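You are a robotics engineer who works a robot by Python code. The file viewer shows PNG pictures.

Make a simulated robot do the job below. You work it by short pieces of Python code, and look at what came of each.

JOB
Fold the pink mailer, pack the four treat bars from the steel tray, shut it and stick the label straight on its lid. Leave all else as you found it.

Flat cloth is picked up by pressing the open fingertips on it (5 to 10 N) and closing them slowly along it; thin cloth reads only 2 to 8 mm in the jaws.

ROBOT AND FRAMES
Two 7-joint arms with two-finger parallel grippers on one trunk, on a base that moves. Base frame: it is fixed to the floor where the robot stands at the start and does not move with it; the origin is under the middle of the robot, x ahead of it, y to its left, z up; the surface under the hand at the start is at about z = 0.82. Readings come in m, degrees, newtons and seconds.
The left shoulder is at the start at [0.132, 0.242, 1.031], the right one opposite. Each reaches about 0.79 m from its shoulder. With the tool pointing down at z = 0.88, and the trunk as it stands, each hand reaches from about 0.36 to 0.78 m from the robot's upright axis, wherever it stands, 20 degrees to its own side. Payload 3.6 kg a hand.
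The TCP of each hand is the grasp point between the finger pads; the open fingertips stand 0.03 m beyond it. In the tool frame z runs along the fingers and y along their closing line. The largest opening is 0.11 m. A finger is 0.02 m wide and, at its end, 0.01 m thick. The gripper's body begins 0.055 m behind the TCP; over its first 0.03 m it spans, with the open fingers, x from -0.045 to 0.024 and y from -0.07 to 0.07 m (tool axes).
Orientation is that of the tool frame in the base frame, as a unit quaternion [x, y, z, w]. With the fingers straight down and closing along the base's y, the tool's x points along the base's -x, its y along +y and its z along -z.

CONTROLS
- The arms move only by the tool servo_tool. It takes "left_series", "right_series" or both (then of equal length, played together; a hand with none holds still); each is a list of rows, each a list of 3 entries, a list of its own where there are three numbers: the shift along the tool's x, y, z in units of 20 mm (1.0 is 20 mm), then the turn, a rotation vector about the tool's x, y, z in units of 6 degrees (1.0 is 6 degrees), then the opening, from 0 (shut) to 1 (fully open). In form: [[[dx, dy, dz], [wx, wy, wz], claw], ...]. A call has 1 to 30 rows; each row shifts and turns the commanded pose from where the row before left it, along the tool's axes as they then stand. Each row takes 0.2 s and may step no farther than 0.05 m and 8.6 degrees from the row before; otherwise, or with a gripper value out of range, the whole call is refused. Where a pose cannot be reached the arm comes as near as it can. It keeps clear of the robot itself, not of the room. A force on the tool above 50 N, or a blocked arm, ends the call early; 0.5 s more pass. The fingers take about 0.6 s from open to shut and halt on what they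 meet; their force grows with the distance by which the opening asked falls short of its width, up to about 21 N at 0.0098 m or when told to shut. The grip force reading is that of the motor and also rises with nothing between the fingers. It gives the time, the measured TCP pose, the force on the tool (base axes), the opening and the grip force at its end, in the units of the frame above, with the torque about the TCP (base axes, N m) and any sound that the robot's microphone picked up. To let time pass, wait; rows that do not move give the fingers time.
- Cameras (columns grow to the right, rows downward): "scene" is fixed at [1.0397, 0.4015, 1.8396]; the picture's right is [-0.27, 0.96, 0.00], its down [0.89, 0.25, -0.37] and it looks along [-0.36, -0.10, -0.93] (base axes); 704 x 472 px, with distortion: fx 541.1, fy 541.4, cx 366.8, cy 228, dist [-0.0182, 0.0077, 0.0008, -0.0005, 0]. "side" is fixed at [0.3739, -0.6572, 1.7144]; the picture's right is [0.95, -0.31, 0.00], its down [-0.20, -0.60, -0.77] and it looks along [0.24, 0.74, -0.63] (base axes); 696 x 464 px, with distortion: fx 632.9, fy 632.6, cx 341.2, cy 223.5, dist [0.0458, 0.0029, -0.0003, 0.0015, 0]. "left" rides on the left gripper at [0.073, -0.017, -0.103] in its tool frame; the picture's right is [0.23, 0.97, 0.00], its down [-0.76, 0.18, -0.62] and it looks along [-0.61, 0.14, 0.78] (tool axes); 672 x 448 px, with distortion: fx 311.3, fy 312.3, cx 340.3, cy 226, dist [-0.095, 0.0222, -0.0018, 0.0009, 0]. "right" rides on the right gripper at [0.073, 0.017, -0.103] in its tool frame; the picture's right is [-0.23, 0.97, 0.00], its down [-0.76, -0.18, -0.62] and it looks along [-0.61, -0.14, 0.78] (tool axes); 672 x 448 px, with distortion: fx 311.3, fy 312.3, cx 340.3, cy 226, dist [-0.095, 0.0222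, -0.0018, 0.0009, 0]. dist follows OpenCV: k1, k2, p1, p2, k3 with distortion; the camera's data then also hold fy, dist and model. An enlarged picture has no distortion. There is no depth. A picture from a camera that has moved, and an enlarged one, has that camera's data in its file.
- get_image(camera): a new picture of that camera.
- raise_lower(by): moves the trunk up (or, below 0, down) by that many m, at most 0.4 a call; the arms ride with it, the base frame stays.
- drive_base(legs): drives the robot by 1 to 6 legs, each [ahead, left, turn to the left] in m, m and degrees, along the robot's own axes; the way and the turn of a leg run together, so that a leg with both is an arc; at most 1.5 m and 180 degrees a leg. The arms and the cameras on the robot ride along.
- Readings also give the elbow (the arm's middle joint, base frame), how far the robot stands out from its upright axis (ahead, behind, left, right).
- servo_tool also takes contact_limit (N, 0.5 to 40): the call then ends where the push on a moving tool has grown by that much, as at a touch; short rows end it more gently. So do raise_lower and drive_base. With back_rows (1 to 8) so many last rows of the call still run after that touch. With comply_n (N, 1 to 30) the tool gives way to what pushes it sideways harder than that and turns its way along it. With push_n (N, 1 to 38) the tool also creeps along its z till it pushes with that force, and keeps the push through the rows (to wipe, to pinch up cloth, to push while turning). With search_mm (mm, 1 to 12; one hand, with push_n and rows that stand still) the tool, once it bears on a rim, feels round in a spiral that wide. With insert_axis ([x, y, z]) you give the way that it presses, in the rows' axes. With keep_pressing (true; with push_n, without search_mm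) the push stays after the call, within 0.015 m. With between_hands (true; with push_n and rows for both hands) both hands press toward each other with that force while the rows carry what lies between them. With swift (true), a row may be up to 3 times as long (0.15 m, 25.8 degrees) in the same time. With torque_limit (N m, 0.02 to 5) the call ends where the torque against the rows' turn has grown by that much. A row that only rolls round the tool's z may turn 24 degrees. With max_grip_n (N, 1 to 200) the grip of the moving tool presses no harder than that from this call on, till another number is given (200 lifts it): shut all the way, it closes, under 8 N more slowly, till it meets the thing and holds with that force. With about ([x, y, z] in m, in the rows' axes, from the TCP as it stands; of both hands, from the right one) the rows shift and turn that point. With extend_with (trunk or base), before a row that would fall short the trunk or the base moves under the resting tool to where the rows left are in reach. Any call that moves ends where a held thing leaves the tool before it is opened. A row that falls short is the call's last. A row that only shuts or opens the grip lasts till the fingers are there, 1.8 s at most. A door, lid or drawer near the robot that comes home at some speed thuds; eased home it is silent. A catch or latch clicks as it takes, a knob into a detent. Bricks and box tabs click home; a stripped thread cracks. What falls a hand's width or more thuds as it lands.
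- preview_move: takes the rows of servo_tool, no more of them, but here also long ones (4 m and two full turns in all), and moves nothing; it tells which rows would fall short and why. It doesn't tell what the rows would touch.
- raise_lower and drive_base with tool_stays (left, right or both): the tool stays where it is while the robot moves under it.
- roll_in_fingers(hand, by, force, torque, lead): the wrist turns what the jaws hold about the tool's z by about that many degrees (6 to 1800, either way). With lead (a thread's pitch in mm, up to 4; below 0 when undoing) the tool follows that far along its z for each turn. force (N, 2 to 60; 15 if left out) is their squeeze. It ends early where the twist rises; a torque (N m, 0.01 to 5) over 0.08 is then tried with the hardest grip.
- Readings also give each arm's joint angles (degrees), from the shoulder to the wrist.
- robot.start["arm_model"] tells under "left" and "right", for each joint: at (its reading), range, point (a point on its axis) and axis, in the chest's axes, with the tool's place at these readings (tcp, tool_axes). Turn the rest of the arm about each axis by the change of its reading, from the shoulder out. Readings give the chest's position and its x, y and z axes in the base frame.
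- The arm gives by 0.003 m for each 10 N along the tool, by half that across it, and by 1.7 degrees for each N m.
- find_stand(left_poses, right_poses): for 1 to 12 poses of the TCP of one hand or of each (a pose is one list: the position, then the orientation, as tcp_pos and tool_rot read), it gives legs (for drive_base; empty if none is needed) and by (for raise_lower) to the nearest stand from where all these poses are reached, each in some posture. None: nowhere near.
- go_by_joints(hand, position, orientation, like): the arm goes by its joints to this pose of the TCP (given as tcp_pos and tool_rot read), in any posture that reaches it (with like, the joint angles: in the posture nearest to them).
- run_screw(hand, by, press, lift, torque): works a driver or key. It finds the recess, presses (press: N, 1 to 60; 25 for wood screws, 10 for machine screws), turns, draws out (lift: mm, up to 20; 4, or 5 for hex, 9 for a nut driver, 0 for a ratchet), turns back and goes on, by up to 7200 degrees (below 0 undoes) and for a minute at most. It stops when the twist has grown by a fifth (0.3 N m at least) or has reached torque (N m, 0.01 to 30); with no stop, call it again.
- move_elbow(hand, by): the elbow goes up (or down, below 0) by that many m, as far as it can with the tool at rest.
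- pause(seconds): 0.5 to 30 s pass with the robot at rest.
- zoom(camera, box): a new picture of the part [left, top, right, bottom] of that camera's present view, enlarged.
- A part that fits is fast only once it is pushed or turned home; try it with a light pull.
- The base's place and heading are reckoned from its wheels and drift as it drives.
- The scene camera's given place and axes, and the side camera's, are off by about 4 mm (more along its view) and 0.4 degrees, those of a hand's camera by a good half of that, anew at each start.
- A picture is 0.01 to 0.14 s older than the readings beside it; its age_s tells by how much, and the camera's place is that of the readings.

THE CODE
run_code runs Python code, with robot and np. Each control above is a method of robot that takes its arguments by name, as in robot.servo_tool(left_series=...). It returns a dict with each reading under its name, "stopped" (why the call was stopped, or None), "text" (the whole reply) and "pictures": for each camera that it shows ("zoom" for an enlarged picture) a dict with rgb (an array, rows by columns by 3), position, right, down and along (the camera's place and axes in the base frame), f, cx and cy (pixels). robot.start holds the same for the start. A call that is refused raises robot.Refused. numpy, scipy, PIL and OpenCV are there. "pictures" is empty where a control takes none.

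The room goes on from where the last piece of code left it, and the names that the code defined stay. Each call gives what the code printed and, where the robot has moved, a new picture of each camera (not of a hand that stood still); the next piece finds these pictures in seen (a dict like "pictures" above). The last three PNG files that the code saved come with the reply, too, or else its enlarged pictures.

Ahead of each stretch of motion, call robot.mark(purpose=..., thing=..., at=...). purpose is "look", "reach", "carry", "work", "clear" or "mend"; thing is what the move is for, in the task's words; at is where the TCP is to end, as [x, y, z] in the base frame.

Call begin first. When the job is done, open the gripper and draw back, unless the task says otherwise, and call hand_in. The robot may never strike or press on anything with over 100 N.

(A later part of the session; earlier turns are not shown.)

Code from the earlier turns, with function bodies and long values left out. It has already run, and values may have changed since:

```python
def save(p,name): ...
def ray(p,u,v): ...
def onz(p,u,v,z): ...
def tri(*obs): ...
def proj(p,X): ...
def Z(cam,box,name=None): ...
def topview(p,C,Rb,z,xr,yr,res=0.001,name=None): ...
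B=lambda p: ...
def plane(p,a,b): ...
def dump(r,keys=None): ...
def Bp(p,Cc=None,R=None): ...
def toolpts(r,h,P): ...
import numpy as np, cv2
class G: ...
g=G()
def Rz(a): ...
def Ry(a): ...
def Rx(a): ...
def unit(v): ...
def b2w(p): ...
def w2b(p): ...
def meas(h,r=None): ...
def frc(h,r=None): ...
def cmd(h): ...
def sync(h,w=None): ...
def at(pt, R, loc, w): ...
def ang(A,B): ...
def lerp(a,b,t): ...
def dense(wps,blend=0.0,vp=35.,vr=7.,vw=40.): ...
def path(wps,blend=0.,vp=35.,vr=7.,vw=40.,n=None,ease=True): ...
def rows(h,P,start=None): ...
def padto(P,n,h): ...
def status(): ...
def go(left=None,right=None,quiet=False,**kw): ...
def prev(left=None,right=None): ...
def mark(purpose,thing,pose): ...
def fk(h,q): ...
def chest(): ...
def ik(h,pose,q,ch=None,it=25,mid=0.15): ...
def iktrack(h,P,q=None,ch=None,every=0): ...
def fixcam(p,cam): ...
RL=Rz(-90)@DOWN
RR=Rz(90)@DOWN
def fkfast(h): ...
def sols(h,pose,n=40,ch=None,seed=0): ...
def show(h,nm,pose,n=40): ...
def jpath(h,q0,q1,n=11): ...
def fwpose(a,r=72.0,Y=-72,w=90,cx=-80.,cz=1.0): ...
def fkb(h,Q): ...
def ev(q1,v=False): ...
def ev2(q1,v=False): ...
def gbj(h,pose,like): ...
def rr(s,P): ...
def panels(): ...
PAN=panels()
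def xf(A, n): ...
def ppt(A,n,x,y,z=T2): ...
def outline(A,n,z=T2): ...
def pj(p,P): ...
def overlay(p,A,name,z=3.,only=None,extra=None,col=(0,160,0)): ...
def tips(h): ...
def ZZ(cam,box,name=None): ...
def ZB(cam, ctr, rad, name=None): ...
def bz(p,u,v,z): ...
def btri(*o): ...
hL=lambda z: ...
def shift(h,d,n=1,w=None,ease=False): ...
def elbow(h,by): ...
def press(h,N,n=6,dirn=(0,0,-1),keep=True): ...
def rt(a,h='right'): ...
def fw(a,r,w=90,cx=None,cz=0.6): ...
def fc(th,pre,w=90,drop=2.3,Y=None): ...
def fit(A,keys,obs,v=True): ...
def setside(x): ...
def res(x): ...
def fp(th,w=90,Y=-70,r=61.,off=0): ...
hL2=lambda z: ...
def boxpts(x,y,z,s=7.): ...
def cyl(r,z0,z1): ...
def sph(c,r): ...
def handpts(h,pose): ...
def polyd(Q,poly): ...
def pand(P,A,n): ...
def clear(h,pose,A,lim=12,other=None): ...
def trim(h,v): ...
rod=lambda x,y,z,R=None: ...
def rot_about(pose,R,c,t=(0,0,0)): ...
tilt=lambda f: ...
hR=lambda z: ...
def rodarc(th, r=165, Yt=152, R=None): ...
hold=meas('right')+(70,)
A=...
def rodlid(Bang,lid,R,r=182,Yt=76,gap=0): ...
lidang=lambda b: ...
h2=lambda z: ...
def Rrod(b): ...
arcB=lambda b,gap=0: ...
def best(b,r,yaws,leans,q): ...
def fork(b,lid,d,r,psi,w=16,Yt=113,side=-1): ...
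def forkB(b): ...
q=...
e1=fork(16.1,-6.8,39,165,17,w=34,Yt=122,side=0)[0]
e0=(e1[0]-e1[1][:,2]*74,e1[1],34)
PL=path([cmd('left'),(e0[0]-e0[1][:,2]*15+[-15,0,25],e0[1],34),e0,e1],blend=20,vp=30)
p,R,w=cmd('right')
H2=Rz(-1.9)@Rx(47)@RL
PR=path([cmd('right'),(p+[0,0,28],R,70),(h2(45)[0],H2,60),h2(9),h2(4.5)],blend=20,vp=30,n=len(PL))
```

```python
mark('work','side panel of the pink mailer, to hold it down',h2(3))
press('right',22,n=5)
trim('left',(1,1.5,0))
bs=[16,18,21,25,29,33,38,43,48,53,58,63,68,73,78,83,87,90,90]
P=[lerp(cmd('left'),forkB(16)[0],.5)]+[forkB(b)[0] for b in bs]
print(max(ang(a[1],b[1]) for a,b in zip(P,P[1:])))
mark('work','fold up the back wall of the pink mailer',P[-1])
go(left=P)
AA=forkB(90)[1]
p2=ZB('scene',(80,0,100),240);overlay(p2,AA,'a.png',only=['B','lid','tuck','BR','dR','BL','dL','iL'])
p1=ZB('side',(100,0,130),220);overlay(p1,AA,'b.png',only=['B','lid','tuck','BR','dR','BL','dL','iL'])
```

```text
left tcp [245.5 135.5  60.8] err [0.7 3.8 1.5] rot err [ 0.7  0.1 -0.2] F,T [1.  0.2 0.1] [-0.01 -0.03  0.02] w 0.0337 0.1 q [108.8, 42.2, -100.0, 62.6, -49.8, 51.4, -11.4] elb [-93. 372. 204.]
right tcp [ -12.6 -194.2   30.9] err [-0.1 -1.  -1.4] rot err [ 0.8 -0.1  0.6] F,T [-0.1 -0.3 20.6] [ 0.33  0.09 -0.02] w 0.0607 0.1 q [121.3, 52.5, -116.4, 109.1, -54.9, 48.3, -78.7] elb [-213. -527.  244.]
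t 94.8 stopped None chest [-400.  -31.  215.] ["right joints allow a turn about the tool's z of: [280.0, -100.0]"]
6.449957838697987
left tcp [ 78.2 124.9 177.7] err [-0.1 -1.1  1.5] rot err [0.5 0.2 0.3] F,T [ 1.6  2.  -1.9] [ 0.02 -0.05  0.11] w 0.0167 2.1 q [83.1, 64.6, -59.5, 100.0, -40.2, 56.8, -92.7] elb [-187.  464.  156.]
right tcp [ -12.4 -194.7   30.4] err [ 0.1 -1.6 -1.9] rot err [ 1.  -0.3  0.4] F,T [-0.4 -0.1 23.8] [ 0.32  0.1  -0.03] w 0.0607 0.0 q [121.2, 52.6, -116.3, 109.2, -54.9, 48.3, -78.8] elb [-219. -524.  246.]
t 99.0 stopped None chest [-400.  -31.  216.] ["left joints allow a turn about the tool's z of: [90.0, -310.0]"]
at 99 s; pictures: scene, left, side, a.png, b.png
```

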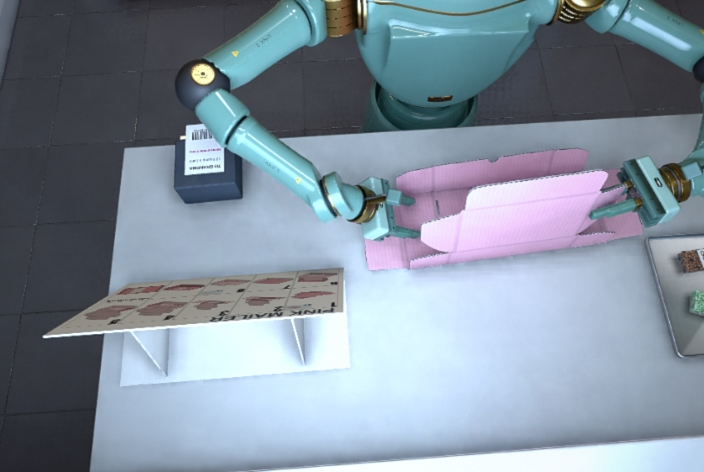

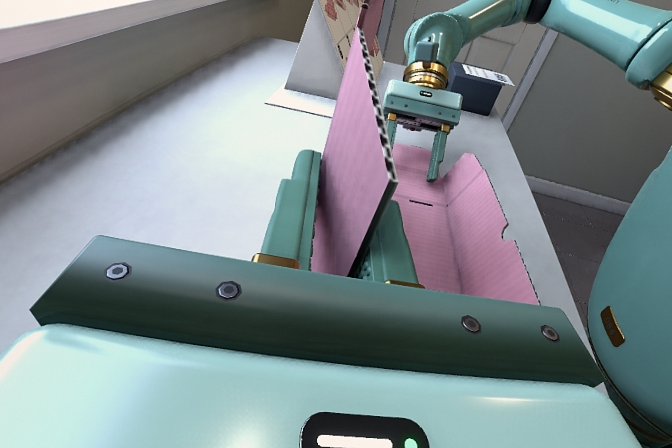

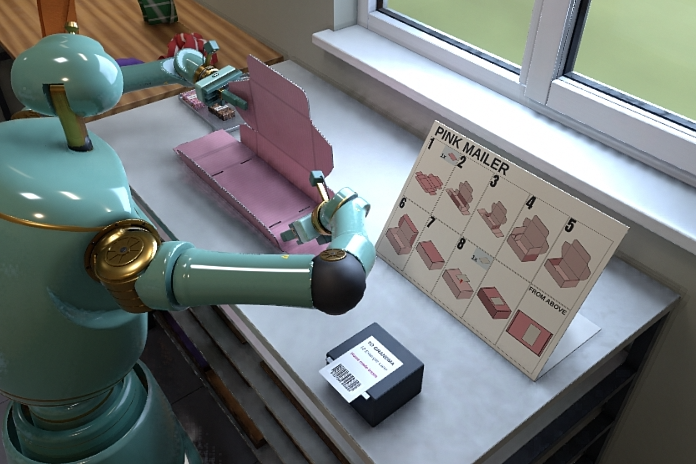

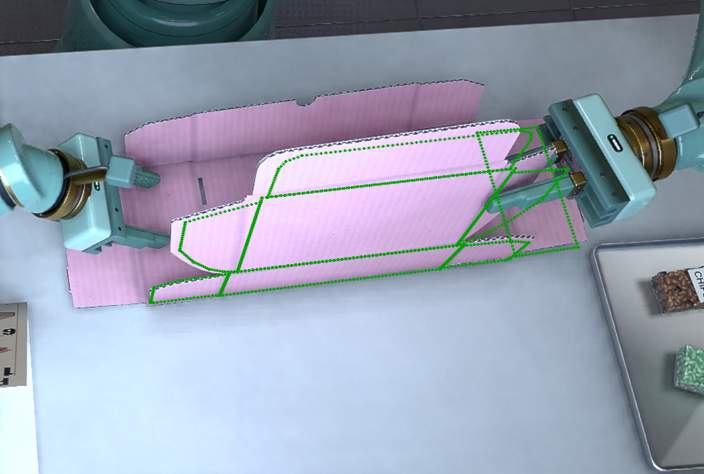

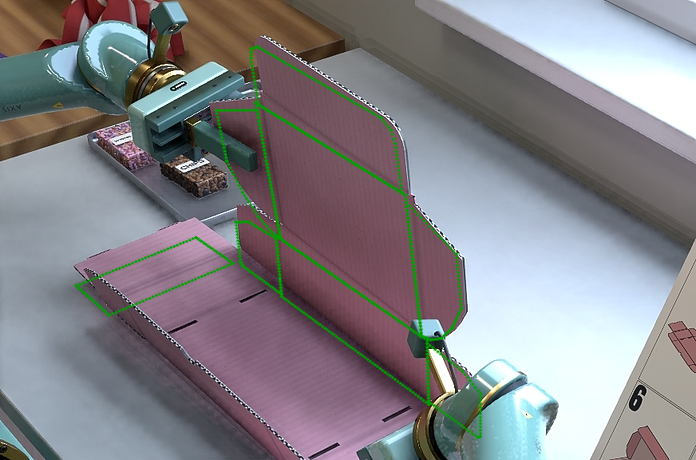

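```python
P=[forkB(b)[0] for b in(93,98,104,110,116,121,126,130,133,135,135,135)]
mark('work','fold up the back wall of the pink mailer',P[-1])
go(left=P)
AA=forkB(135)[1]
p2=ZB('scene',(0,0,100),240);overlay(p2,AA,'a.png',only=['B','lid','tuck','BR','dR','BL','dL','iL'])
p1=ZB('side',(20,0,100),220);overlay(p1,AA,'b.png',only=['B','lid','tuck','BR','dR','BL','dL','iL'])
for i in range(2):
    g.last=robot.pause(seconds=2.5);print(frc('left'),g.last['left_finger_force'])
```

```text
left tcp [-44.2 130.7 121. ] err [-0.2  0.4  2. ] rot err [0.5 0.2 0.5] F,T [1.  1.9 0.4] [-0.07 -0.01  0.01] w 0.0166 1.9 q [57.9, 85.0, -49.5, 129.4, -28.6, 37.4, -144.7] elb [-287.  513.  180.]
right tcp [ -12.3 -193.7   30.9] err [ 0.2 -0.6 -1.4] rot err [ 1.  -0.1  0.4] F,T [-0.3 -0.3 22.4] [ 0.32  0.11 -0.01] w 0.0607 0.0 q [121.2, 52.5, -116.3, 109.1, -55.0, 48.1, -78.7] elb [-217. -527.  246.]
t 101.4 stopped None chest [-400.  -31.  216.] ["left joints allow a turn about the tool's z of: [30.0, -320.0]"]
(array([ 1. ,  1.5, -0.7]), array([-0.09,  0.01,  0.03])) 1.4
(array([ 1.6,  2.2, -0.1]), array([-0.09,  0.01,  0.06])) 0.9
at 106 s; pictures: scene, left, side, a.png, b.png
```

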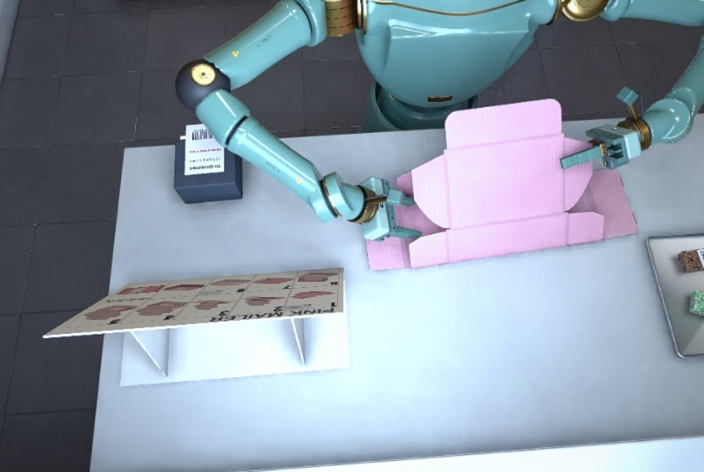

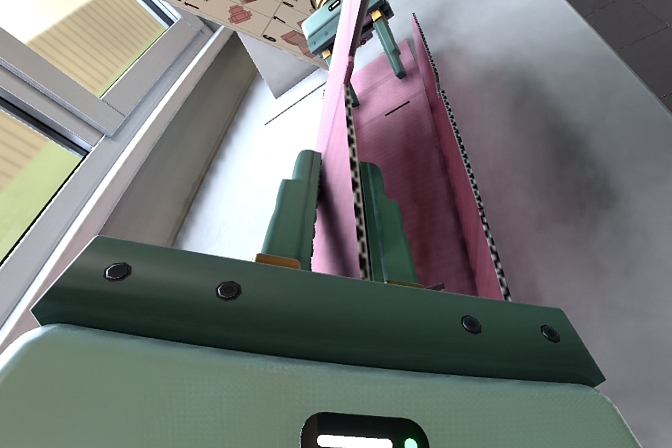

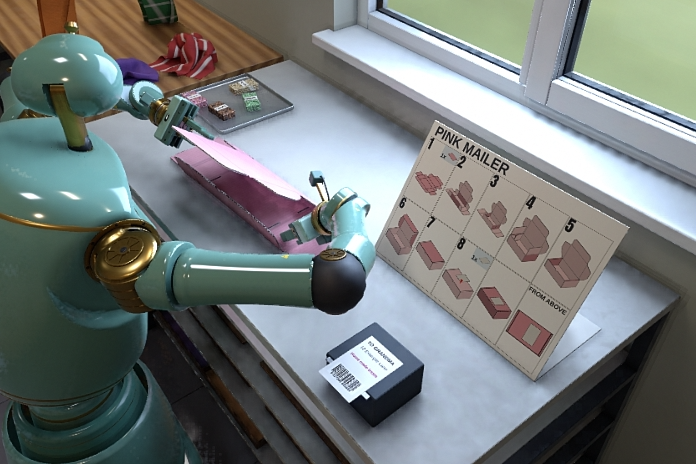

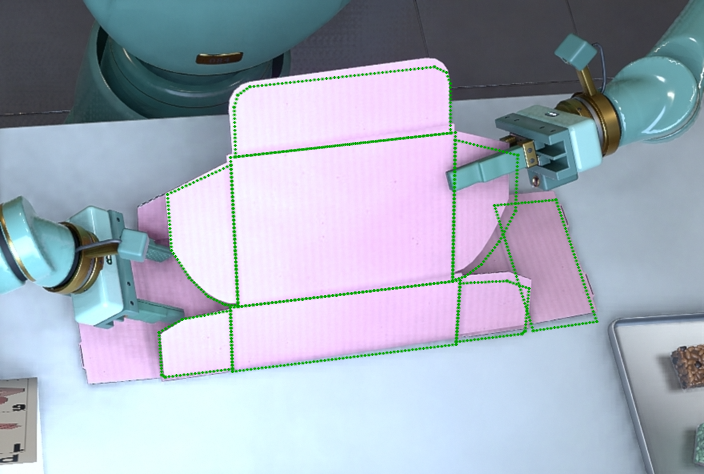

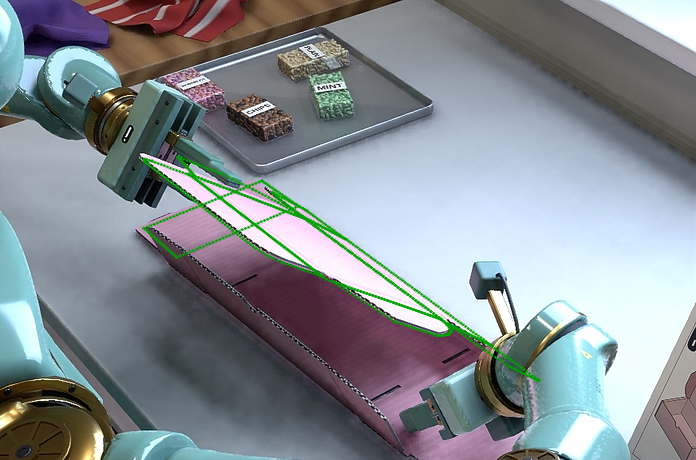

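```python
def fb(b,w,d,Yt=102,psi=None):
    return fork(b,np.interp(b,[70,135],[-1,5]),d,np.interp(b,[70,135],[168,176]),np.interp(b,[75,135],[-3,-14]) if psi is None else psi,w=w,Yt=Yt)[0]
P=[fb(b,w,d,Y) for b,w,d,Y in((131,16,1,102),(124,18,3,102),(116,22,6,103),(108,26,9,104),(100,30,12,106),(92,34,15,108),(85,38,18,112),(79,42,20,120),(75,44,22,134))]
x=P[-1];P+=path([x,(x[0]-x[1][:,2]*62,x[1],44)],n=4)
print(max(ang(a[1],b[1]) for a,b in zip([cmd('left')]+P,P)))
mark('clear','lid of the pink mailer',P[-1])
go(left=P)
AA=dict(A,B=72,lid=-1,dL=30)
p2=ZB('scene',(40,0,100),240);overlay(p2,AA,'a.png')
p1=ZB('side',(60,0,130),220);overlay(p1,AA,'b.png')
```

```text
9.245451540561268
Traceback (most recent call last):
  File "code70", line 8, in <module>
    go(left=P)
    ~~^^^^^^^^
Refused: row 3 steps farther than a row can; nothing moved
at 106 s; pictures: scene, side
```

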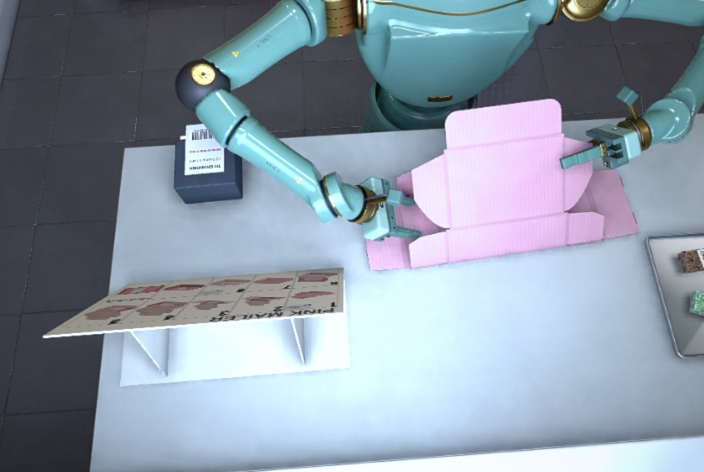

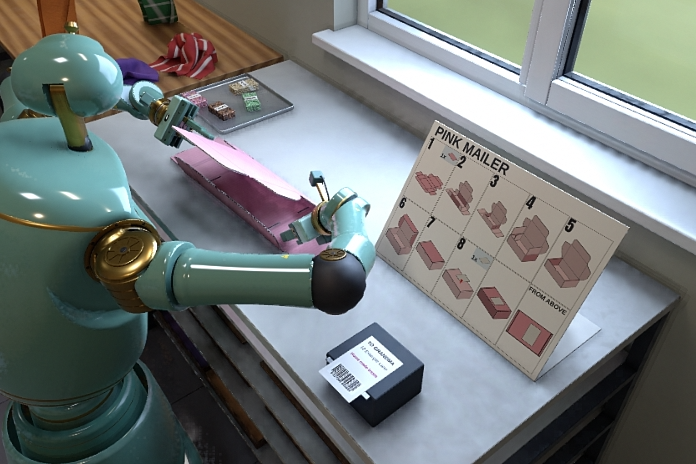

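```python
P=path([cmd('left')]+P,vp=26,vr=6.5)
go(left=P)
AA=dict(A,B=72,lid=-1,dL=30)
p2=ZB('scene',(40,0,100),240);overlay(p2,AA,'a.png')
p1=ZB('side',(60,0,130),220);overlay(p1,AA,'b.png')
```

```text
left tcp [ 86.7 204.4 186.5] err [ 1.5 -0.4  1.2] rot err [ 0.6 -0.1  0. ] F,T [0.  0.1 0.9] [-0.    0.02 -0.01] w 0.0437 0.1 q [85.7, 76.7, -61.8, 102.0, -38.3, 52.7, -69.8] elb [-237.  494.  182.]
right tcp [ -11.5 -194.2   30.2] err [ 1.  -1.1 -2.1] rot err [ 1.  -0.1  0.4] F,T [-1.5 -0.3 22.7] [ 0.35  0.1  -0.03] w 0.0607 0.0 q [121.3, 52.6, -116.3, 109.1, -55.0, 48.3, -78.8] elb [-216. -524.  244.]
t 110.4 stopped None chest [-400.  -31.  215.] ["left joints allow a turn about the tool's z of: [110.0, -250.0]"]
at 110 s; pictures: scene, left, side, a.png, b.png
```

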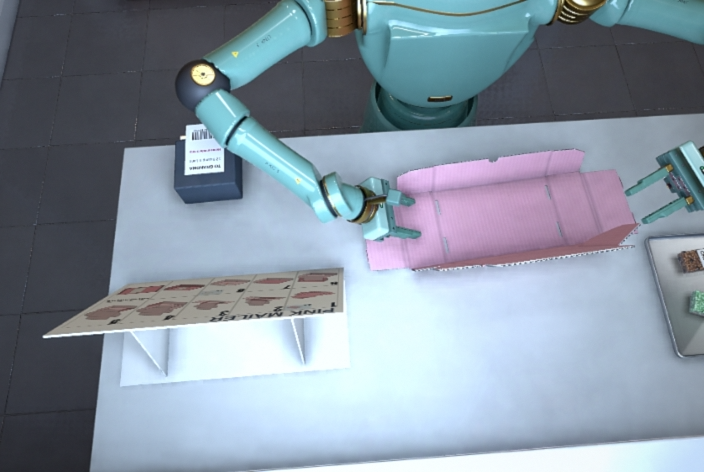

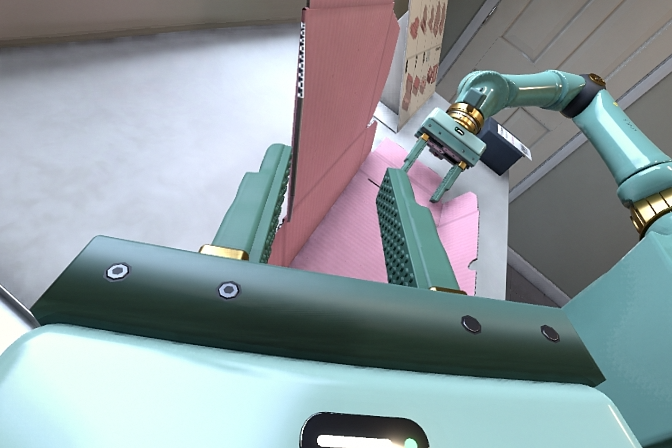

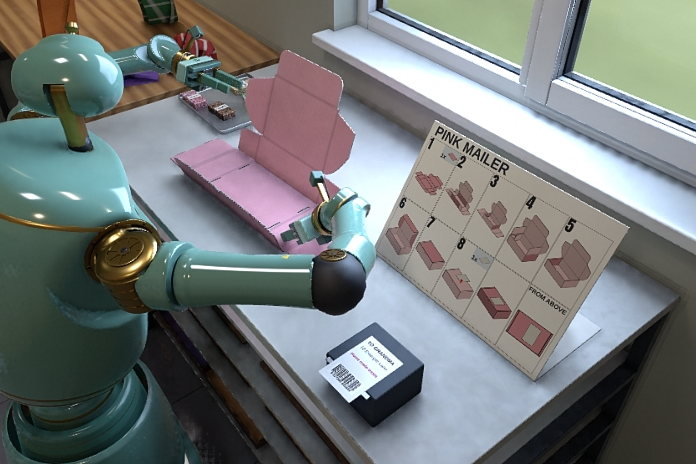

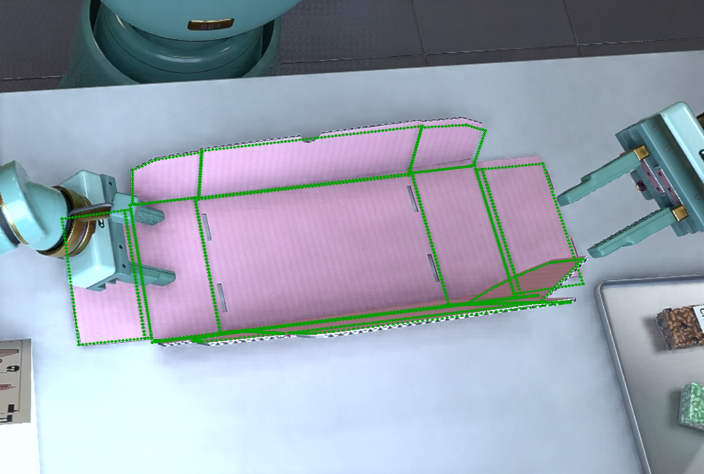

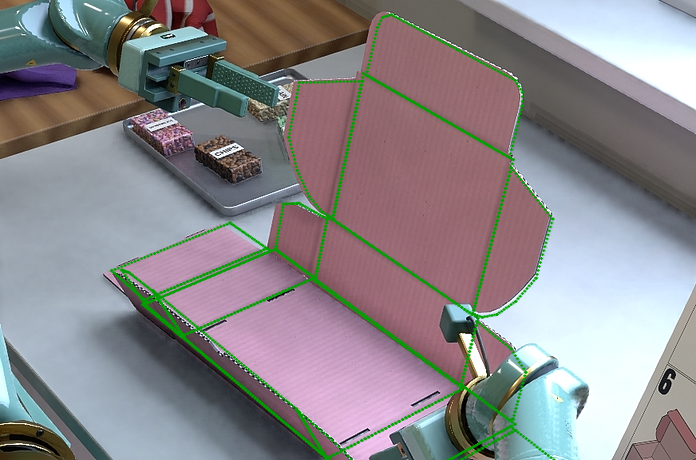

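```python
A=fit(dict(A,B=71,lid=-1,dL=28),['x','y','yaw','F','B','BL','dL','lid'],[(p2,79,345,'iR',(73.3,-274,3)),(p2,542,157,'iL',(-73.3,274,3)),(p1,104,275,'iL',(-73.3,274,3)),(p2,153,342,'oR',(80.5,-197,3)),(p2,483,126,'FL',(-135,194.5,3)),(p2,133,170,'FR',(-135,-194.5,3)),(p2,409,187,'base',(-58,116.6,3)),(p2,204,213,'base',(-58,-116.6,3)),(p1,274,205,'BL',(135,194.5,3)),(p1,294,82,'dL',(277.5,176,3)),(p1,552,213,'dR',(277.5,-176,3)),(p1,363,72,'lid',(307,112,3)),(p1,513,157,'lid',(307,-112,3))])
lib6=r'''
def touch(h,A,n,xy,R,w=0,side=-1,gap=0.,fing=('f+','f-'),loc=(0,0,30)):
    # pose with the tool point loc over flat point xy of panel n and the fingers just touching its face (side -1: outer/under face)
    Rp,tp=xf(A,n);H=handpts(h,(np.zeros(3),R,w));P=(np.vstack([H[f] for f in fing])-R@np.array(loc,float))@Rp
    m=polyd(P[:,:2]+np.array(xy,float),PAN[n][3])<0.5
    z=(-gap-P[m,2].max()) if side<0 else (3+gap-P[m,2].min())
    return (Rp@np.array([xy[0],xy[1],z])+tp-R@np.array(loc,float),R,w)
def tip(ps): return (ps[0]+ps[1]@[0,0,30]).round(0)
'''
exec(lib6)
holdR=meas('right')+(60,)
RE=Rz(8)@Rx(-42)@RR
def earB(e,gap=0):
    b=np.interp(e,[0,25,60,90,130],[71,80,76,71,68]);AA=dict(A,B=b,BL=e)
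    return touch('left',AA,'BL',(107,176),RE,gap=gap),AA
def earF(e,gap=0):
    f=np.interp(e,[0,25,60,90,130],[70,79,75,70,67]);AA=dict(A,F=f,FL=e,BL=72)
    return touch('left',AA,'FL',(-107,176),RE2,gap=gap),AA
RE2=Rz(-8)@Rx(-38)@RR
q=np.array(g.last['left_joint angles'])
for fn in(earB,earF):
  for e in(0,25,50,75,90,110,130):
    ps,AA=fn(e);q,er,a_,J=ik('left',ps,q,it=30);print(e,tip(ps),clear('left',ps,AA,12,holdR),q.round(0),round(er,1),J[3].round(0))
```

```text
{'x': 8.7, 'y': -1.2, 'yaw': -1.0, 'F': 70.7, 'B': 72.1, 'BL': 2.5, 'dL': 36.1, 'lid': -3.5} res mm [ 2.2 -0.  -2.   0.3  0.6 -2.5  1.5 -0.5  0.6 -0.5 -1.   0.5  0.1 -0.2  0.7  0.6 -0.  -0.2  0.4  0.6  0.9  3.3 -1.5  1.4  0.7  1. ]
0 [129. 173.  17.] {'f+:BL': -0.4, 'f+:table': 10.4, 'f-:table': 10.4} [ 97.  59. -79.  85. -83.  78. -80.] 0.0 [-153.  442.  178.]
25 [ 89. 176.  29.] {'f+:BL': 0.0} [ 97.  66. -78.  97. -83.  76. -75.] 0.0 [-182.  466.  184.]
50 [ 66. 166.  35.] {'f+:BL': -0.0, 'f-:BL': 9.2} [ 97.  68. -77. 104. -84.  74. -70.] 0.0 [-194.  474.  186.]
75 [ 50. 145.  42.] {'f+:BL': 0.0, 'f-:BL': 5.0} [ 97.  68. -77. 109. -86.  72. -63.] 0.0 [-194.  474.  188.]
90 [ 47. 129.  45.] {'f+:BL': 0.0, 'f-:BL': 2.0} [ 98.  67. -77. 110. -87.  71. -59.] 0.0 [-187.  469.  188.]
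110 [ 48. 108.  46.] {'f+:BL': 2.1, 'f-:BL': -0.0, 'body:dL': 8.6} [ 98.  64. -77. 111. -89.  70. -55.] 0.0 [-175.  460.  187.]
130 [54. 91. 45.] {'f+:BL': 5.9, 'f-:BL': -0.0, 'body:dL': 5.1} [ 98.  61. -78. 110. -90.  69. -53.] 0.0 [-161.  450.  185.]
0 [-107.  177.   16.] {'f+:table': 10.0, 'f-:FL': 0.0, 'f-:table': 10.0} [ 93.  88. -79. 134. -83.  74. -76.] 0.0 [-293.  514.  204.]
25 [-66. 179.  29.] {'f-:FL': -0.0} [ 95.  82. -77. 125. -83.  80. -79.] 0.0 [-263.  506.  199.]
50 [-43. 168.  36.] {'f+:FL': 8.9, 'f-:FL': -0.0} [ 96.  78. -77. 121. -84.  82. -78.] 0.0 [-238.  497.  196.]
75 [-29. 147.  42.] {'f+:FL': 4.5, 'f-:FL': -0.0} [ 98.  73. -76. 119. -86.  82. -75.] 0.0 [-214.  485.  193.]
90 [-26. 130.  46.] {'f+:FL': 1.5, 'f-:FL': -0.0} [ 98.  70. -76. 119. -87.  81. -72.] 0.0 [-200.  478.  192.]
110 [-27. 110.  47.] {'f+:FL': -0.0, 'f-:FL': 2.5} [ 98.  67. -76. 120. -88.  80. -67.] 0.0 [-187.  470.  190.]
130 [-34.  93.  46.] {'f+:FL': 0.0, 'f-:FL': 6.2} [ 98.  65. -76. 121. -89.  78. -63.] 0.0 [-179.  463.  189.]
at 110 s; pictures: none, as the robot has not moved
```

```python
trim('left',(1,0,1.2))
b0=earB(0,gap=7)[0]
Pa=path([cmd('left'),(cmd('left')[0]+[15,32,-25],lerp(cmd('left'),b0,.3)[1],20),(b0[0]+[6,26,45],RE,0),b0],blend=25,vp=28)
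for x in Pa: print(tip(x),clear('left',x,A,9))
Pb=path([b0]+[earB(e)[0] for e in range(0,131,10)],vp=13)
Pb+=[Pb[-1]]*2
f0=earF(0,gap=8)[0]
Pc=path([Pb[-1]]+[earB(e)[0] for e in(115,100,85,70)]+[(earB(60,gap=6)[0][0]+[0,10,8],RE,0),(f0[0]+[95,42,50],RE2,0),(f0[0]+[0,36,48],RE2,0),f0],blend=14,vp=24)
for x in Pc[4:]: print(tip(x),clear('left',x,dict(A,BL=72),9))
iktrack('left',Pa+Pb+Pc,every=8)
mark('reach','back left ear of the pink mailer',b0)
go(left=Pa,quiet=True)
mark('work','fold in the back left ear of the pink mailer',Pb[-1])
go(left=Pb)
p2=ZB('scene',(30,100,50),130);overlay(p2,earB(130)[1],'a.png',only=['BL','B'])
p1=ZB('side',(30,120,50),110);overlay(p1,earB(130)[1],'b.png',only=['BL','B'])
```

```text
[ 99. 185. 174.] {}
[105. 200. 158.] {}
[112. 206. 141.] {}
[119. 205. 123.] {}
[125. 203. 103.] {}
[132. 201.  85.] {}
[139. 196.  61.] {}
[139. 186.  37.] {}
[137. 176.  22.] {}
[136. 173.  15.] {'f+:table': 8.2, 'f-:table': 8.2}
[ 39. 186.  50.] {}
[ 17. 198.  55.] {}
[ -4. 210.  60.] {}
[-27. 218.  63.] {}
[-51. 217.  63.] {}
[-75. 215.  62.] {}
[-98. 214.  62.] {}
[-114.  205.   51.] {}
[-114.  191.   32.] {}
[-114.  181.   19.] {'f-:FL': 8.6}
[-114.  177.   13.] {'f+:table': 7.3, 'f-:FL': 8.1, 'f-:table': 7.3}
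   0 [ 87.  76. -63.  99. -42.  57. -72.] 0.0 0.0 elb [-234.  494.  184.]
   8 [ 97.  58. -78.  83. -84.  80. -82.] 0.0 0.0 elb [-149.  438.  178.]
   16 [ 96.  69. -76. 105. -85.  74. -68.] 0.0 0.0 elb [-196.  474.  185.]
   24 [ 98.  61. -77. 110. -91.  70. -53.] 0.0 0.0 elb [-161.  449.  183.]
   32 [100.  78. -76. 110. -83.  90. -87.] 0.0 0.0 elb [-239.  497.  202.]
   40 [ 94.  90. -81. 135. -83.  73. -76.] 0.0 0.0 elb [-300.  516.  206.]
left ik worst 0.0 min margin 8.9 q [ 94.  90. -81. 135. -83.  73. -76.] elbow [-300.  516.  206.]
left tcp [ 51.2 110.8  66.9] err [ 0.1  0.1 -0.7] rot err [ 0.8 -0.2  0.1] F,T [-0.6 -0.2  1. ] [-0.01  0.03  0.01] w 0.0 14.7 q [99.3, 60.9, -78.7, 109.8, -90.6, 69.1, -52.7] elb [-163.  448.  189.]
right tcp [ -11.2 -194.1   30.2] err [ 1.3 -1.  -2.1] rot err [ 1.  -0.1  0.4] F,T [ 1.2  0.2 22.3] [ 0.34  0.13 -0.01] w 0.0607 0.1 q [121.1, 52.5, -116.3, 109.0, -54.9, 48.3, -78.9] elb [-217. -525.  245.]
t 116.1 stopped None chest [-401.  -30.  216.] ["left joints allow a turn about the tool's z of: [120.0, -220.0]"]
at 116 s; pictures: scene, left, side, a.png, b.png
```

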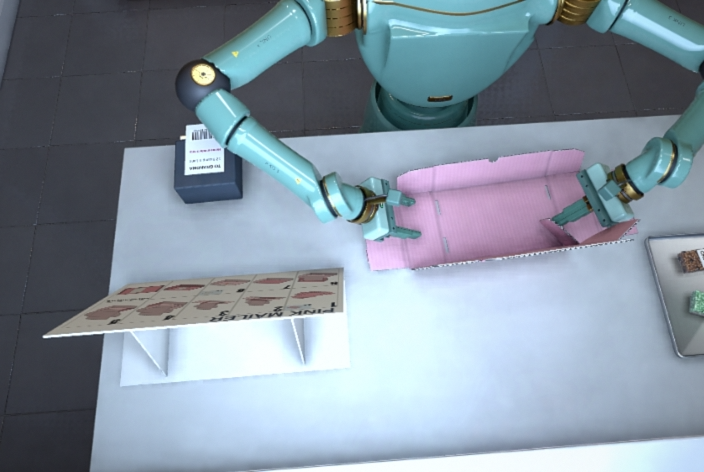

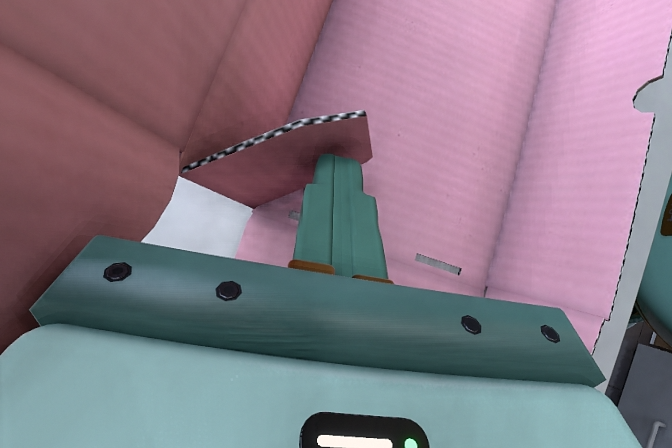

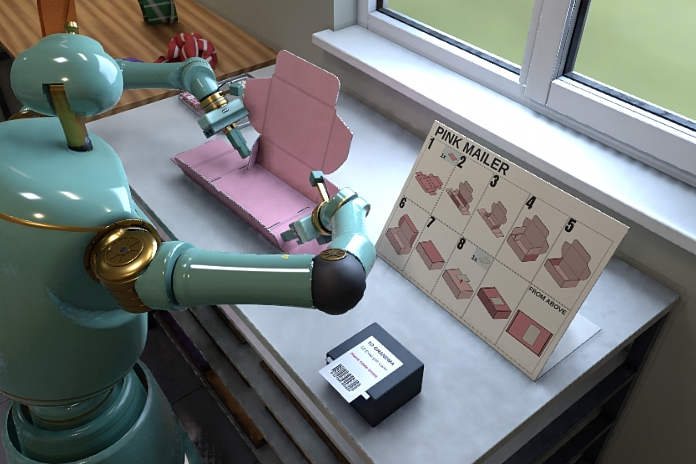

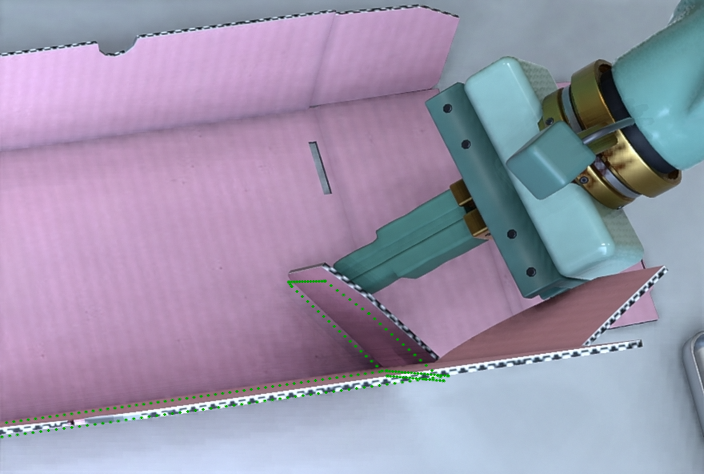

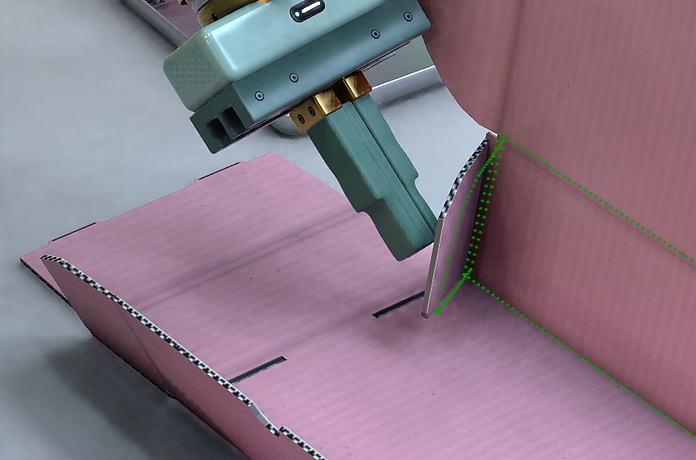

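```python
mark('reach','front left ear of the pink mailer',f0)
go(left=Pc,quiet=True)
Pd=path([f0]+[earF(e)[0] for e in list(range(0,131,10))+[133]],vp=13);Pd+=[Pd[-1]]*3
mark('work','fold in the front left ear of the pink mailer',Pd[-1])
go(left=Pd)
p2=ZB('scene',(10,100,50),130);overlay(p2,earF(130)[1],'a.png',only=['BL','FL','F'])
p1=ZB('side',(0,120,50),110);overlay(p1,earF(130)[1],'b.png',only=['BL','FL','F'])
```

```text
left tcp [-32.9 108.9  67.6] err [-0.5  0.4 -1.6] rot err [ 0.9 -0.2 -0.1] F,T [-0.1  0.9  0.5] [0.01 0.02 0.02] w 0.0 14.7 q [100.4, 64.8, -78.8, 121.8, -89.5, 77.5, -62.0] elb [-181.  464.  192.]
right tcp [ -11.7 -193.7   30.2] err [ 0.8 -0.6 -2.1] rot err [ 1.  -0.1  0.4] F,T [ 0.2  1.1 22.3] [0.33 0.15 0.  ] w 0.0607 0.0 q [121.0, 52.5, -116.3, 109.0, -54.9, 48.2, -78.8] elb [-217. -525.  245.]
t 123.1 stopped None chest [-401.  -30.  216.] ["left joints allow a turn about the tool's z of: [110.0, -230.0]"]
at 123 s; pictures: scene, left, side, a.png, b.png
```

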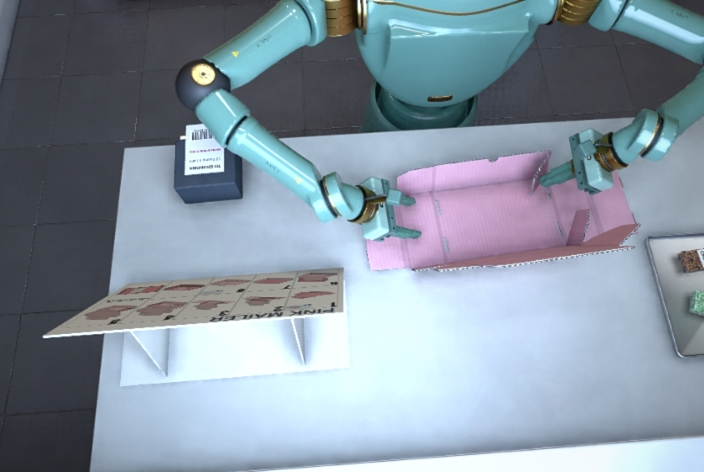

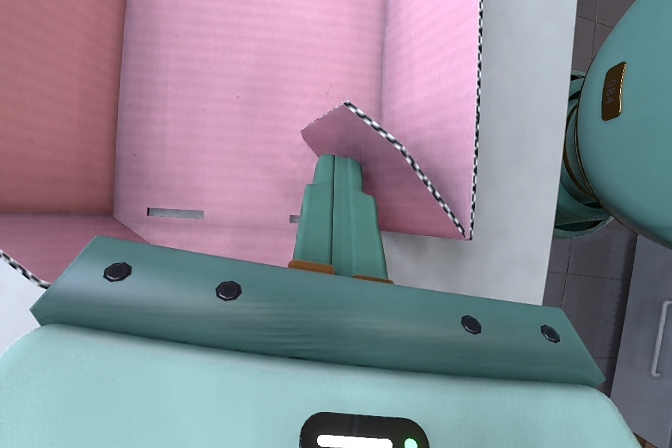

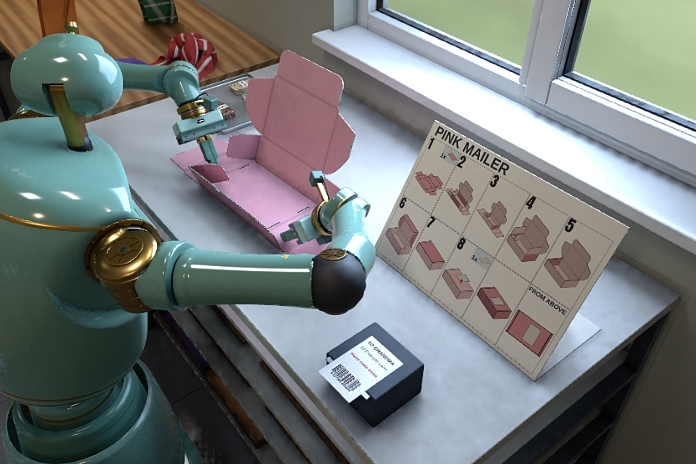

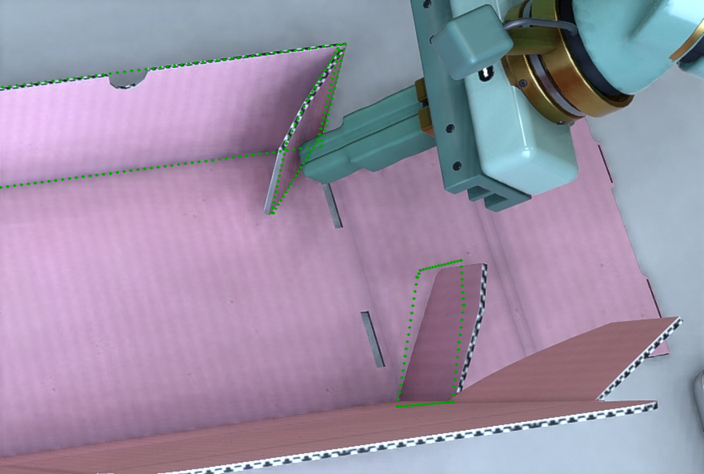

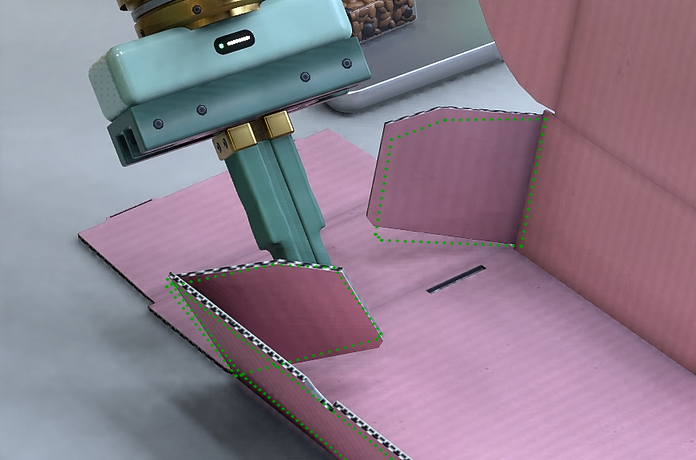

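```python
A=fit(dict(A,BL=63),['BL'],[(p1,385,124,'BL',(135,194.5,3)),(p2,485,265,'BL',(135,194.5,1.5))])
A['FL']=68
def base(P): R,t=xf(A,'base');return R@np.array(P,float)+t
YAW=lambda:Rz(A['yaw'])
RP=YAW()@Rx(24)@RL
pinch=at(base((-80,-62,26)),RP,(0,0,30),0)
sync('right',60);p,R,w=cmd('right');trim('right',(0,0,-9))
over=(pinch[0]+[-9,0,0]-RP[:,2]*68,RP,72)
PR=path([cmd('right'),(p+[0,-4,30],R,60),(p+[-10,30,85],lerp((p,R,0),pinch,.5)[1],70),over,(pinch[0]+[-9,0,0],RP,72)],blend=25,vp=26)
for x in PR: print(tip(x),clear('right',x,A,10))
RS=YAW()@Rx(-22)@RR
def sidept(psi,s=1,back=0.):
    a=np.radians(psi);P=np.array([197,1.5])+7*np.array([np.cos(a/2),np.sin(a/2)])+(70-back)*np.array([np.cos(a),np.sin(a)])+1.5*np.array([np.sin(a),-np.cos(a)]);return P
def rodside(psi,pre=0.,ov=15.,x=-68,s=1,R=None):
    u=np.array([np.sin(np.radians(22)),np.cos(np.radians(22))])
    T=sidept(psi)-ov*u if psi<=68 else sidept(psi,back=ov)
    return at(base((x,s*(T[0]-pre),T[1])),RS if R is None else R,(10,0,30),0)
wait=at(base((-68,284,10)),RS,(10,0,30),0)
PL=path([cmd('left')]+[earF(e)[0] for e in(118,102,86,70)]+[(earF(58,gap=6)[0][0]+[0,10,6],RE2,0),(wait[0]+[0,-20,30],RS,0),wait],blend=14,vp=24)
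for x in PL[4:]: print(tip(x),clear('left',x,A,9))
print(len(PL),len(PR))
iktrack('right',PR,every=4);iktrack('left',PL+[rodside(a) for a in range(20,141,8)],every=5)
for a in(20,60,100,140): print(a,clear('left',rodside(a),dict(A,F=90,sL=a/2,iL=a/2),12,pinch))
print(clear('right',pinch,dict(A,F=90),12))
```

```text
{'BL': 62.5} res mm [0.1 2.4 0.6 0.9]
[ -11. -173.   15.] {'f+:oR': 4.9, 'f+:table': 7.9, 'f-:oR': 4.7, 'f-:table': 7.7}
[ -12. -172.   40.] {}
[ -15. -163.   62.] {}
[ -21. -150.   81.] {}
[ -35. -134.   90.] {}
[ -53. -117.   89.] {}
[ -70. -100.   88.] {}
[-81. -83.  73.] {}
[-82. -72.  50.] {}
[-81. -65.  33.] {}
[-81. -62.  26.] {}
[-42. 189.  42.] {}
[-45. 213.  40.] {}
[-49. 237.  38.] {}
[-52. 261.  37.] {}
[-54. 281.  25.] {}
[-54. 289.  12.] {'f+:table': 8.1, 'f-:table': 8.1}
[-54. 293.   6.] {'f+:table': 2.5, 'f-:table': 2.5}
11 11
   0 [ 121.   53. -116.  109.  -55.   49.  -79.] 0.0 0.0 elb [-221. -523.  246.]
   4 [ 142.   42. -119.  115.  -63.   56.  -56.] 0.0 0.0 elb [-207. -481.  335.]
   8 [ 144.   26. -121.  122.  -72.   47.  -30.] 0.0 0.0 elb [-173. -411.  368.]
right ik worst 0.0 min margin 22.0 q [ 141.   24. -122.  122.  -75.   43.  -26.] elbow [-159. -398.  359.]
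   0 [100.  66. -78. 120. -88.  78. -65.] 0.0 0.0 elb [-183.  467.  194.]
   5 [101.  82. -79. 121. -89.  89. -80.] 0.0 0.0 elb [-262.  506.  206.]
   10 [100.  90. -82. 120. -99.  93. -86.] 0.0 0.0 elb [-305.  517.  210.]
   15 [ 104.   86.  -79.  124. -100.   97.  -77.] 0.0 0.0 elb [-279.  512.  212.]
   20 [ 106.   80.  -77.  127. -100.   98.  -68.] 0.0 0.0 elb [-249.  502.  213.]
   25 [ 105.   74.  -77.  129. -102.   94.  -59.] 0.0 0.0 elb [-221.  489.  209.]
left ik worst 0.0 min margin 14.7 q [ 104.   73.  -78.  129. -103.   93.  -58.] elbow [-216.  487.  207.]
20 {'f+:iL': -0.0, 'f+:table': 3.8, 'f-:iL': -0.0, 'f-:table': 3.8}
60 {'f+:iL': 0.0, 'f-:iL': 0.0}
100 {'f+:iL': 0.0, 'f-:iL': 0.0}
140 {'f+:iL': -0.0, 'f-:iL': -0.0}
{'f+:F': -0.0, 'f-:F': -0.0}
at 123 s; pictures: none, as the robot has not moved
```

```python
wait=at(base((-68,286,12)),RS,(10,0,30),0)
PL=path([cmd('left')]+[earF(e)[0] for e in(118,102,86,70)]+[(earF(58,gap=6)[0][0]+[0,10,6],RE2,0),(wait[0]+[0,-20,30],RS,0),wait],blend=14,vp=20)
PR=[cmd('right')]*4+PR
PR+=[(pinch[0]+[-6,0,0],RP,45),(pinch[0]+[-3,0,0],RP,22),(pinch[0],RP,0),(pinch[0],RP,0)]
mark('reach','front wall and left side panel of the pink mailer',pinch)
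go(PL,PR,max_grip_n=200)
p2=ZB('scene',(10,60,30),200);overlay(p2,dict(A,F=90),'a.png',only=['BL','FL','F','base','oL','iL'])
p1=ZB('side',(0,160,30),130);overlay(p1,dict(A,F=90),'b.png',only=['BL','FL','F','base','oL','iL'])
```

```text
left tcp [-54.  307.2  37.3] err [-0.   0.8  1.2] rot err [ 0.5 -0.   0. ] F,T [ 0.1  0.5 -0.3] [ 0.01 -0.    0.04] w 0.0 14.7 q [97.6, 91.0, -78.6, 120.6, -99.8, 94.2, -86.1] elb [-306.  517.  212.]
right tcp [-74.1 -73.6  53.1] err [-1.6  0.3 -0.3] rot err [-1.2  0.3  0.2] F,T [-1.2  0.   4.8] [-0.01  0.04  0.04] w 0.003 20.8 q [142.2, 21.6, -123.3, 119.3, -72.1, 44.1, -28.6] elb [-156. -389.  365.]
t 127.6 stopped None chest [-400.  -32.  216.] ["left joints allow a turn about the tool's z of: [80.0, -250.0]", "right joints allow a turn about the tool's z of: [250.0, -140.0]"]
at 128 s; pictures: scene, right, left, side, a.png, b.png
```

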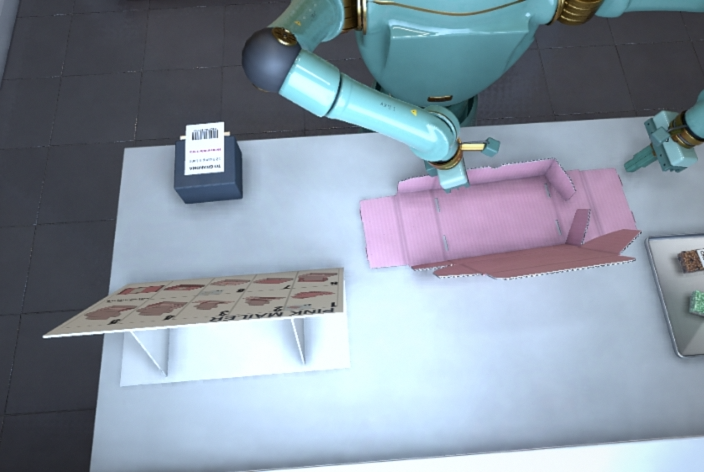

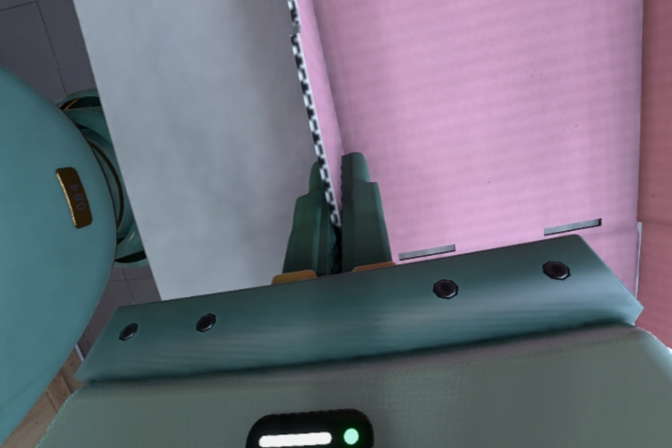

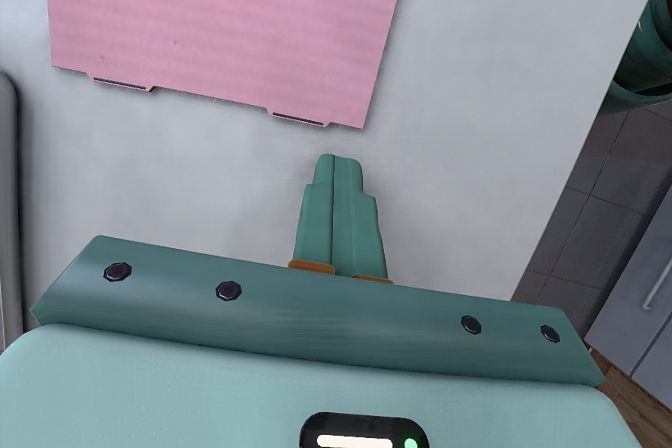

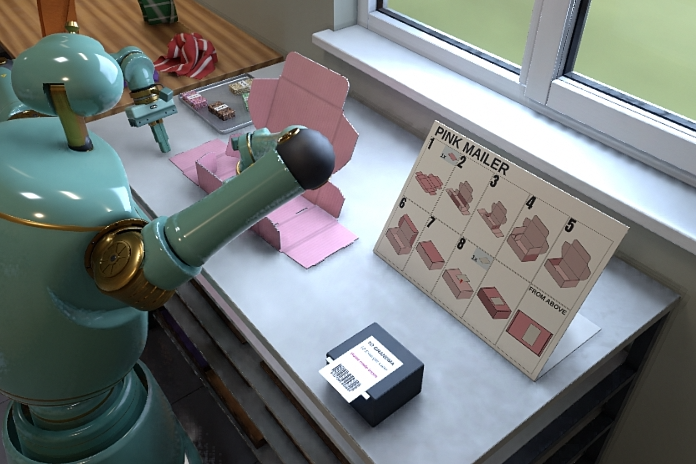

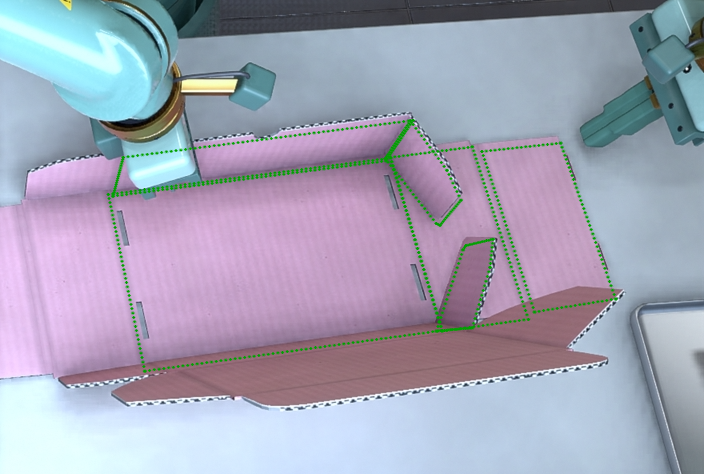

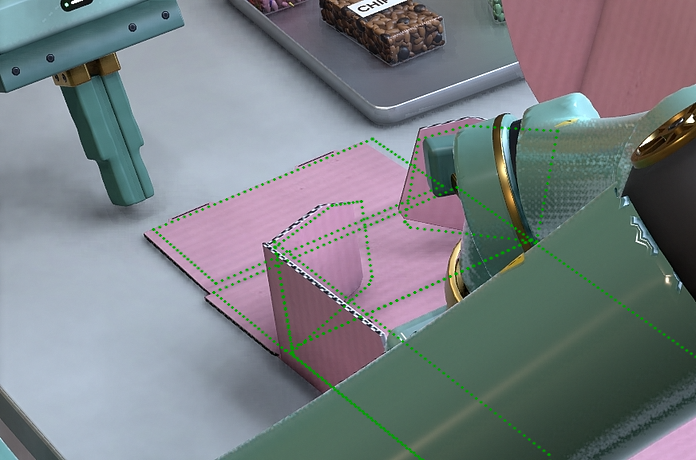

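```python
pl=seen['left']
p3=ZB('side',(120,0,150),200,'c.png')
A=fit(dict(A,F=90),['x','y','yaw','F','B','lid','FL','BL'],[(p2,560,137,'iL',(-73.3,274,3)),(p1,145,235,'iL',(-73.3,274,3)),(p2,386,175,'base',(-58,116.6,3)),(p2,121,211,'base',(-58,-116.6,3)),(p2,140,302,'base',(26,-116.6,3)),(p2,414,264,'base',(26,116.6,3)),(p2,412,114,'F',(-152,120,1.5)),(p1,264,243,'F',(-152,120,1.5)),(p2,461,197,'FL',(-135,194.5,1.5)),(p2,496,239,'BL',(135,194.5,1.5)),(p1,420,128,'BL',(135,194.5,3)),(p2,63,385,'BR',(135,-194.5,1.5)),(p2,114,395,'dR',(220.5,-176,1.5)),(p2,125,404,'dR',(277.5,-176,1.5))])
print(bz(pl,363,127,3),bz(pl,52,65,3),base((-73.3,274,3)),base((73.3,274,3)))
overlay(p3,A,'c.png')
```

```text
{'x': 3.1, 'y': -0.7, 'yaw': -1.0, 'F': 91.9, 'B': 65.6, 'lid': 0.4, 'FL': 67.8, 'BL': 63.6} res mm [-1.3 -0.1 -0.6 -1.5  1.2  0.4 -0.5 -0.8 -0.3 -0.5 -0.3  0.6 -0.4  0.7  1.   0.8 -0.6 -1.1  0.5  0.6  1.   1.3  3.6 -0.6 -1.9 -0.5  1.2  0.3]
[-61.9 272.3   3. ] [ 84.9 271.    3. ] [-65.4069 274.5375   3.    ] [ 81.1708 271.979    3.    ]
at 128 s; pictures: c.png
```

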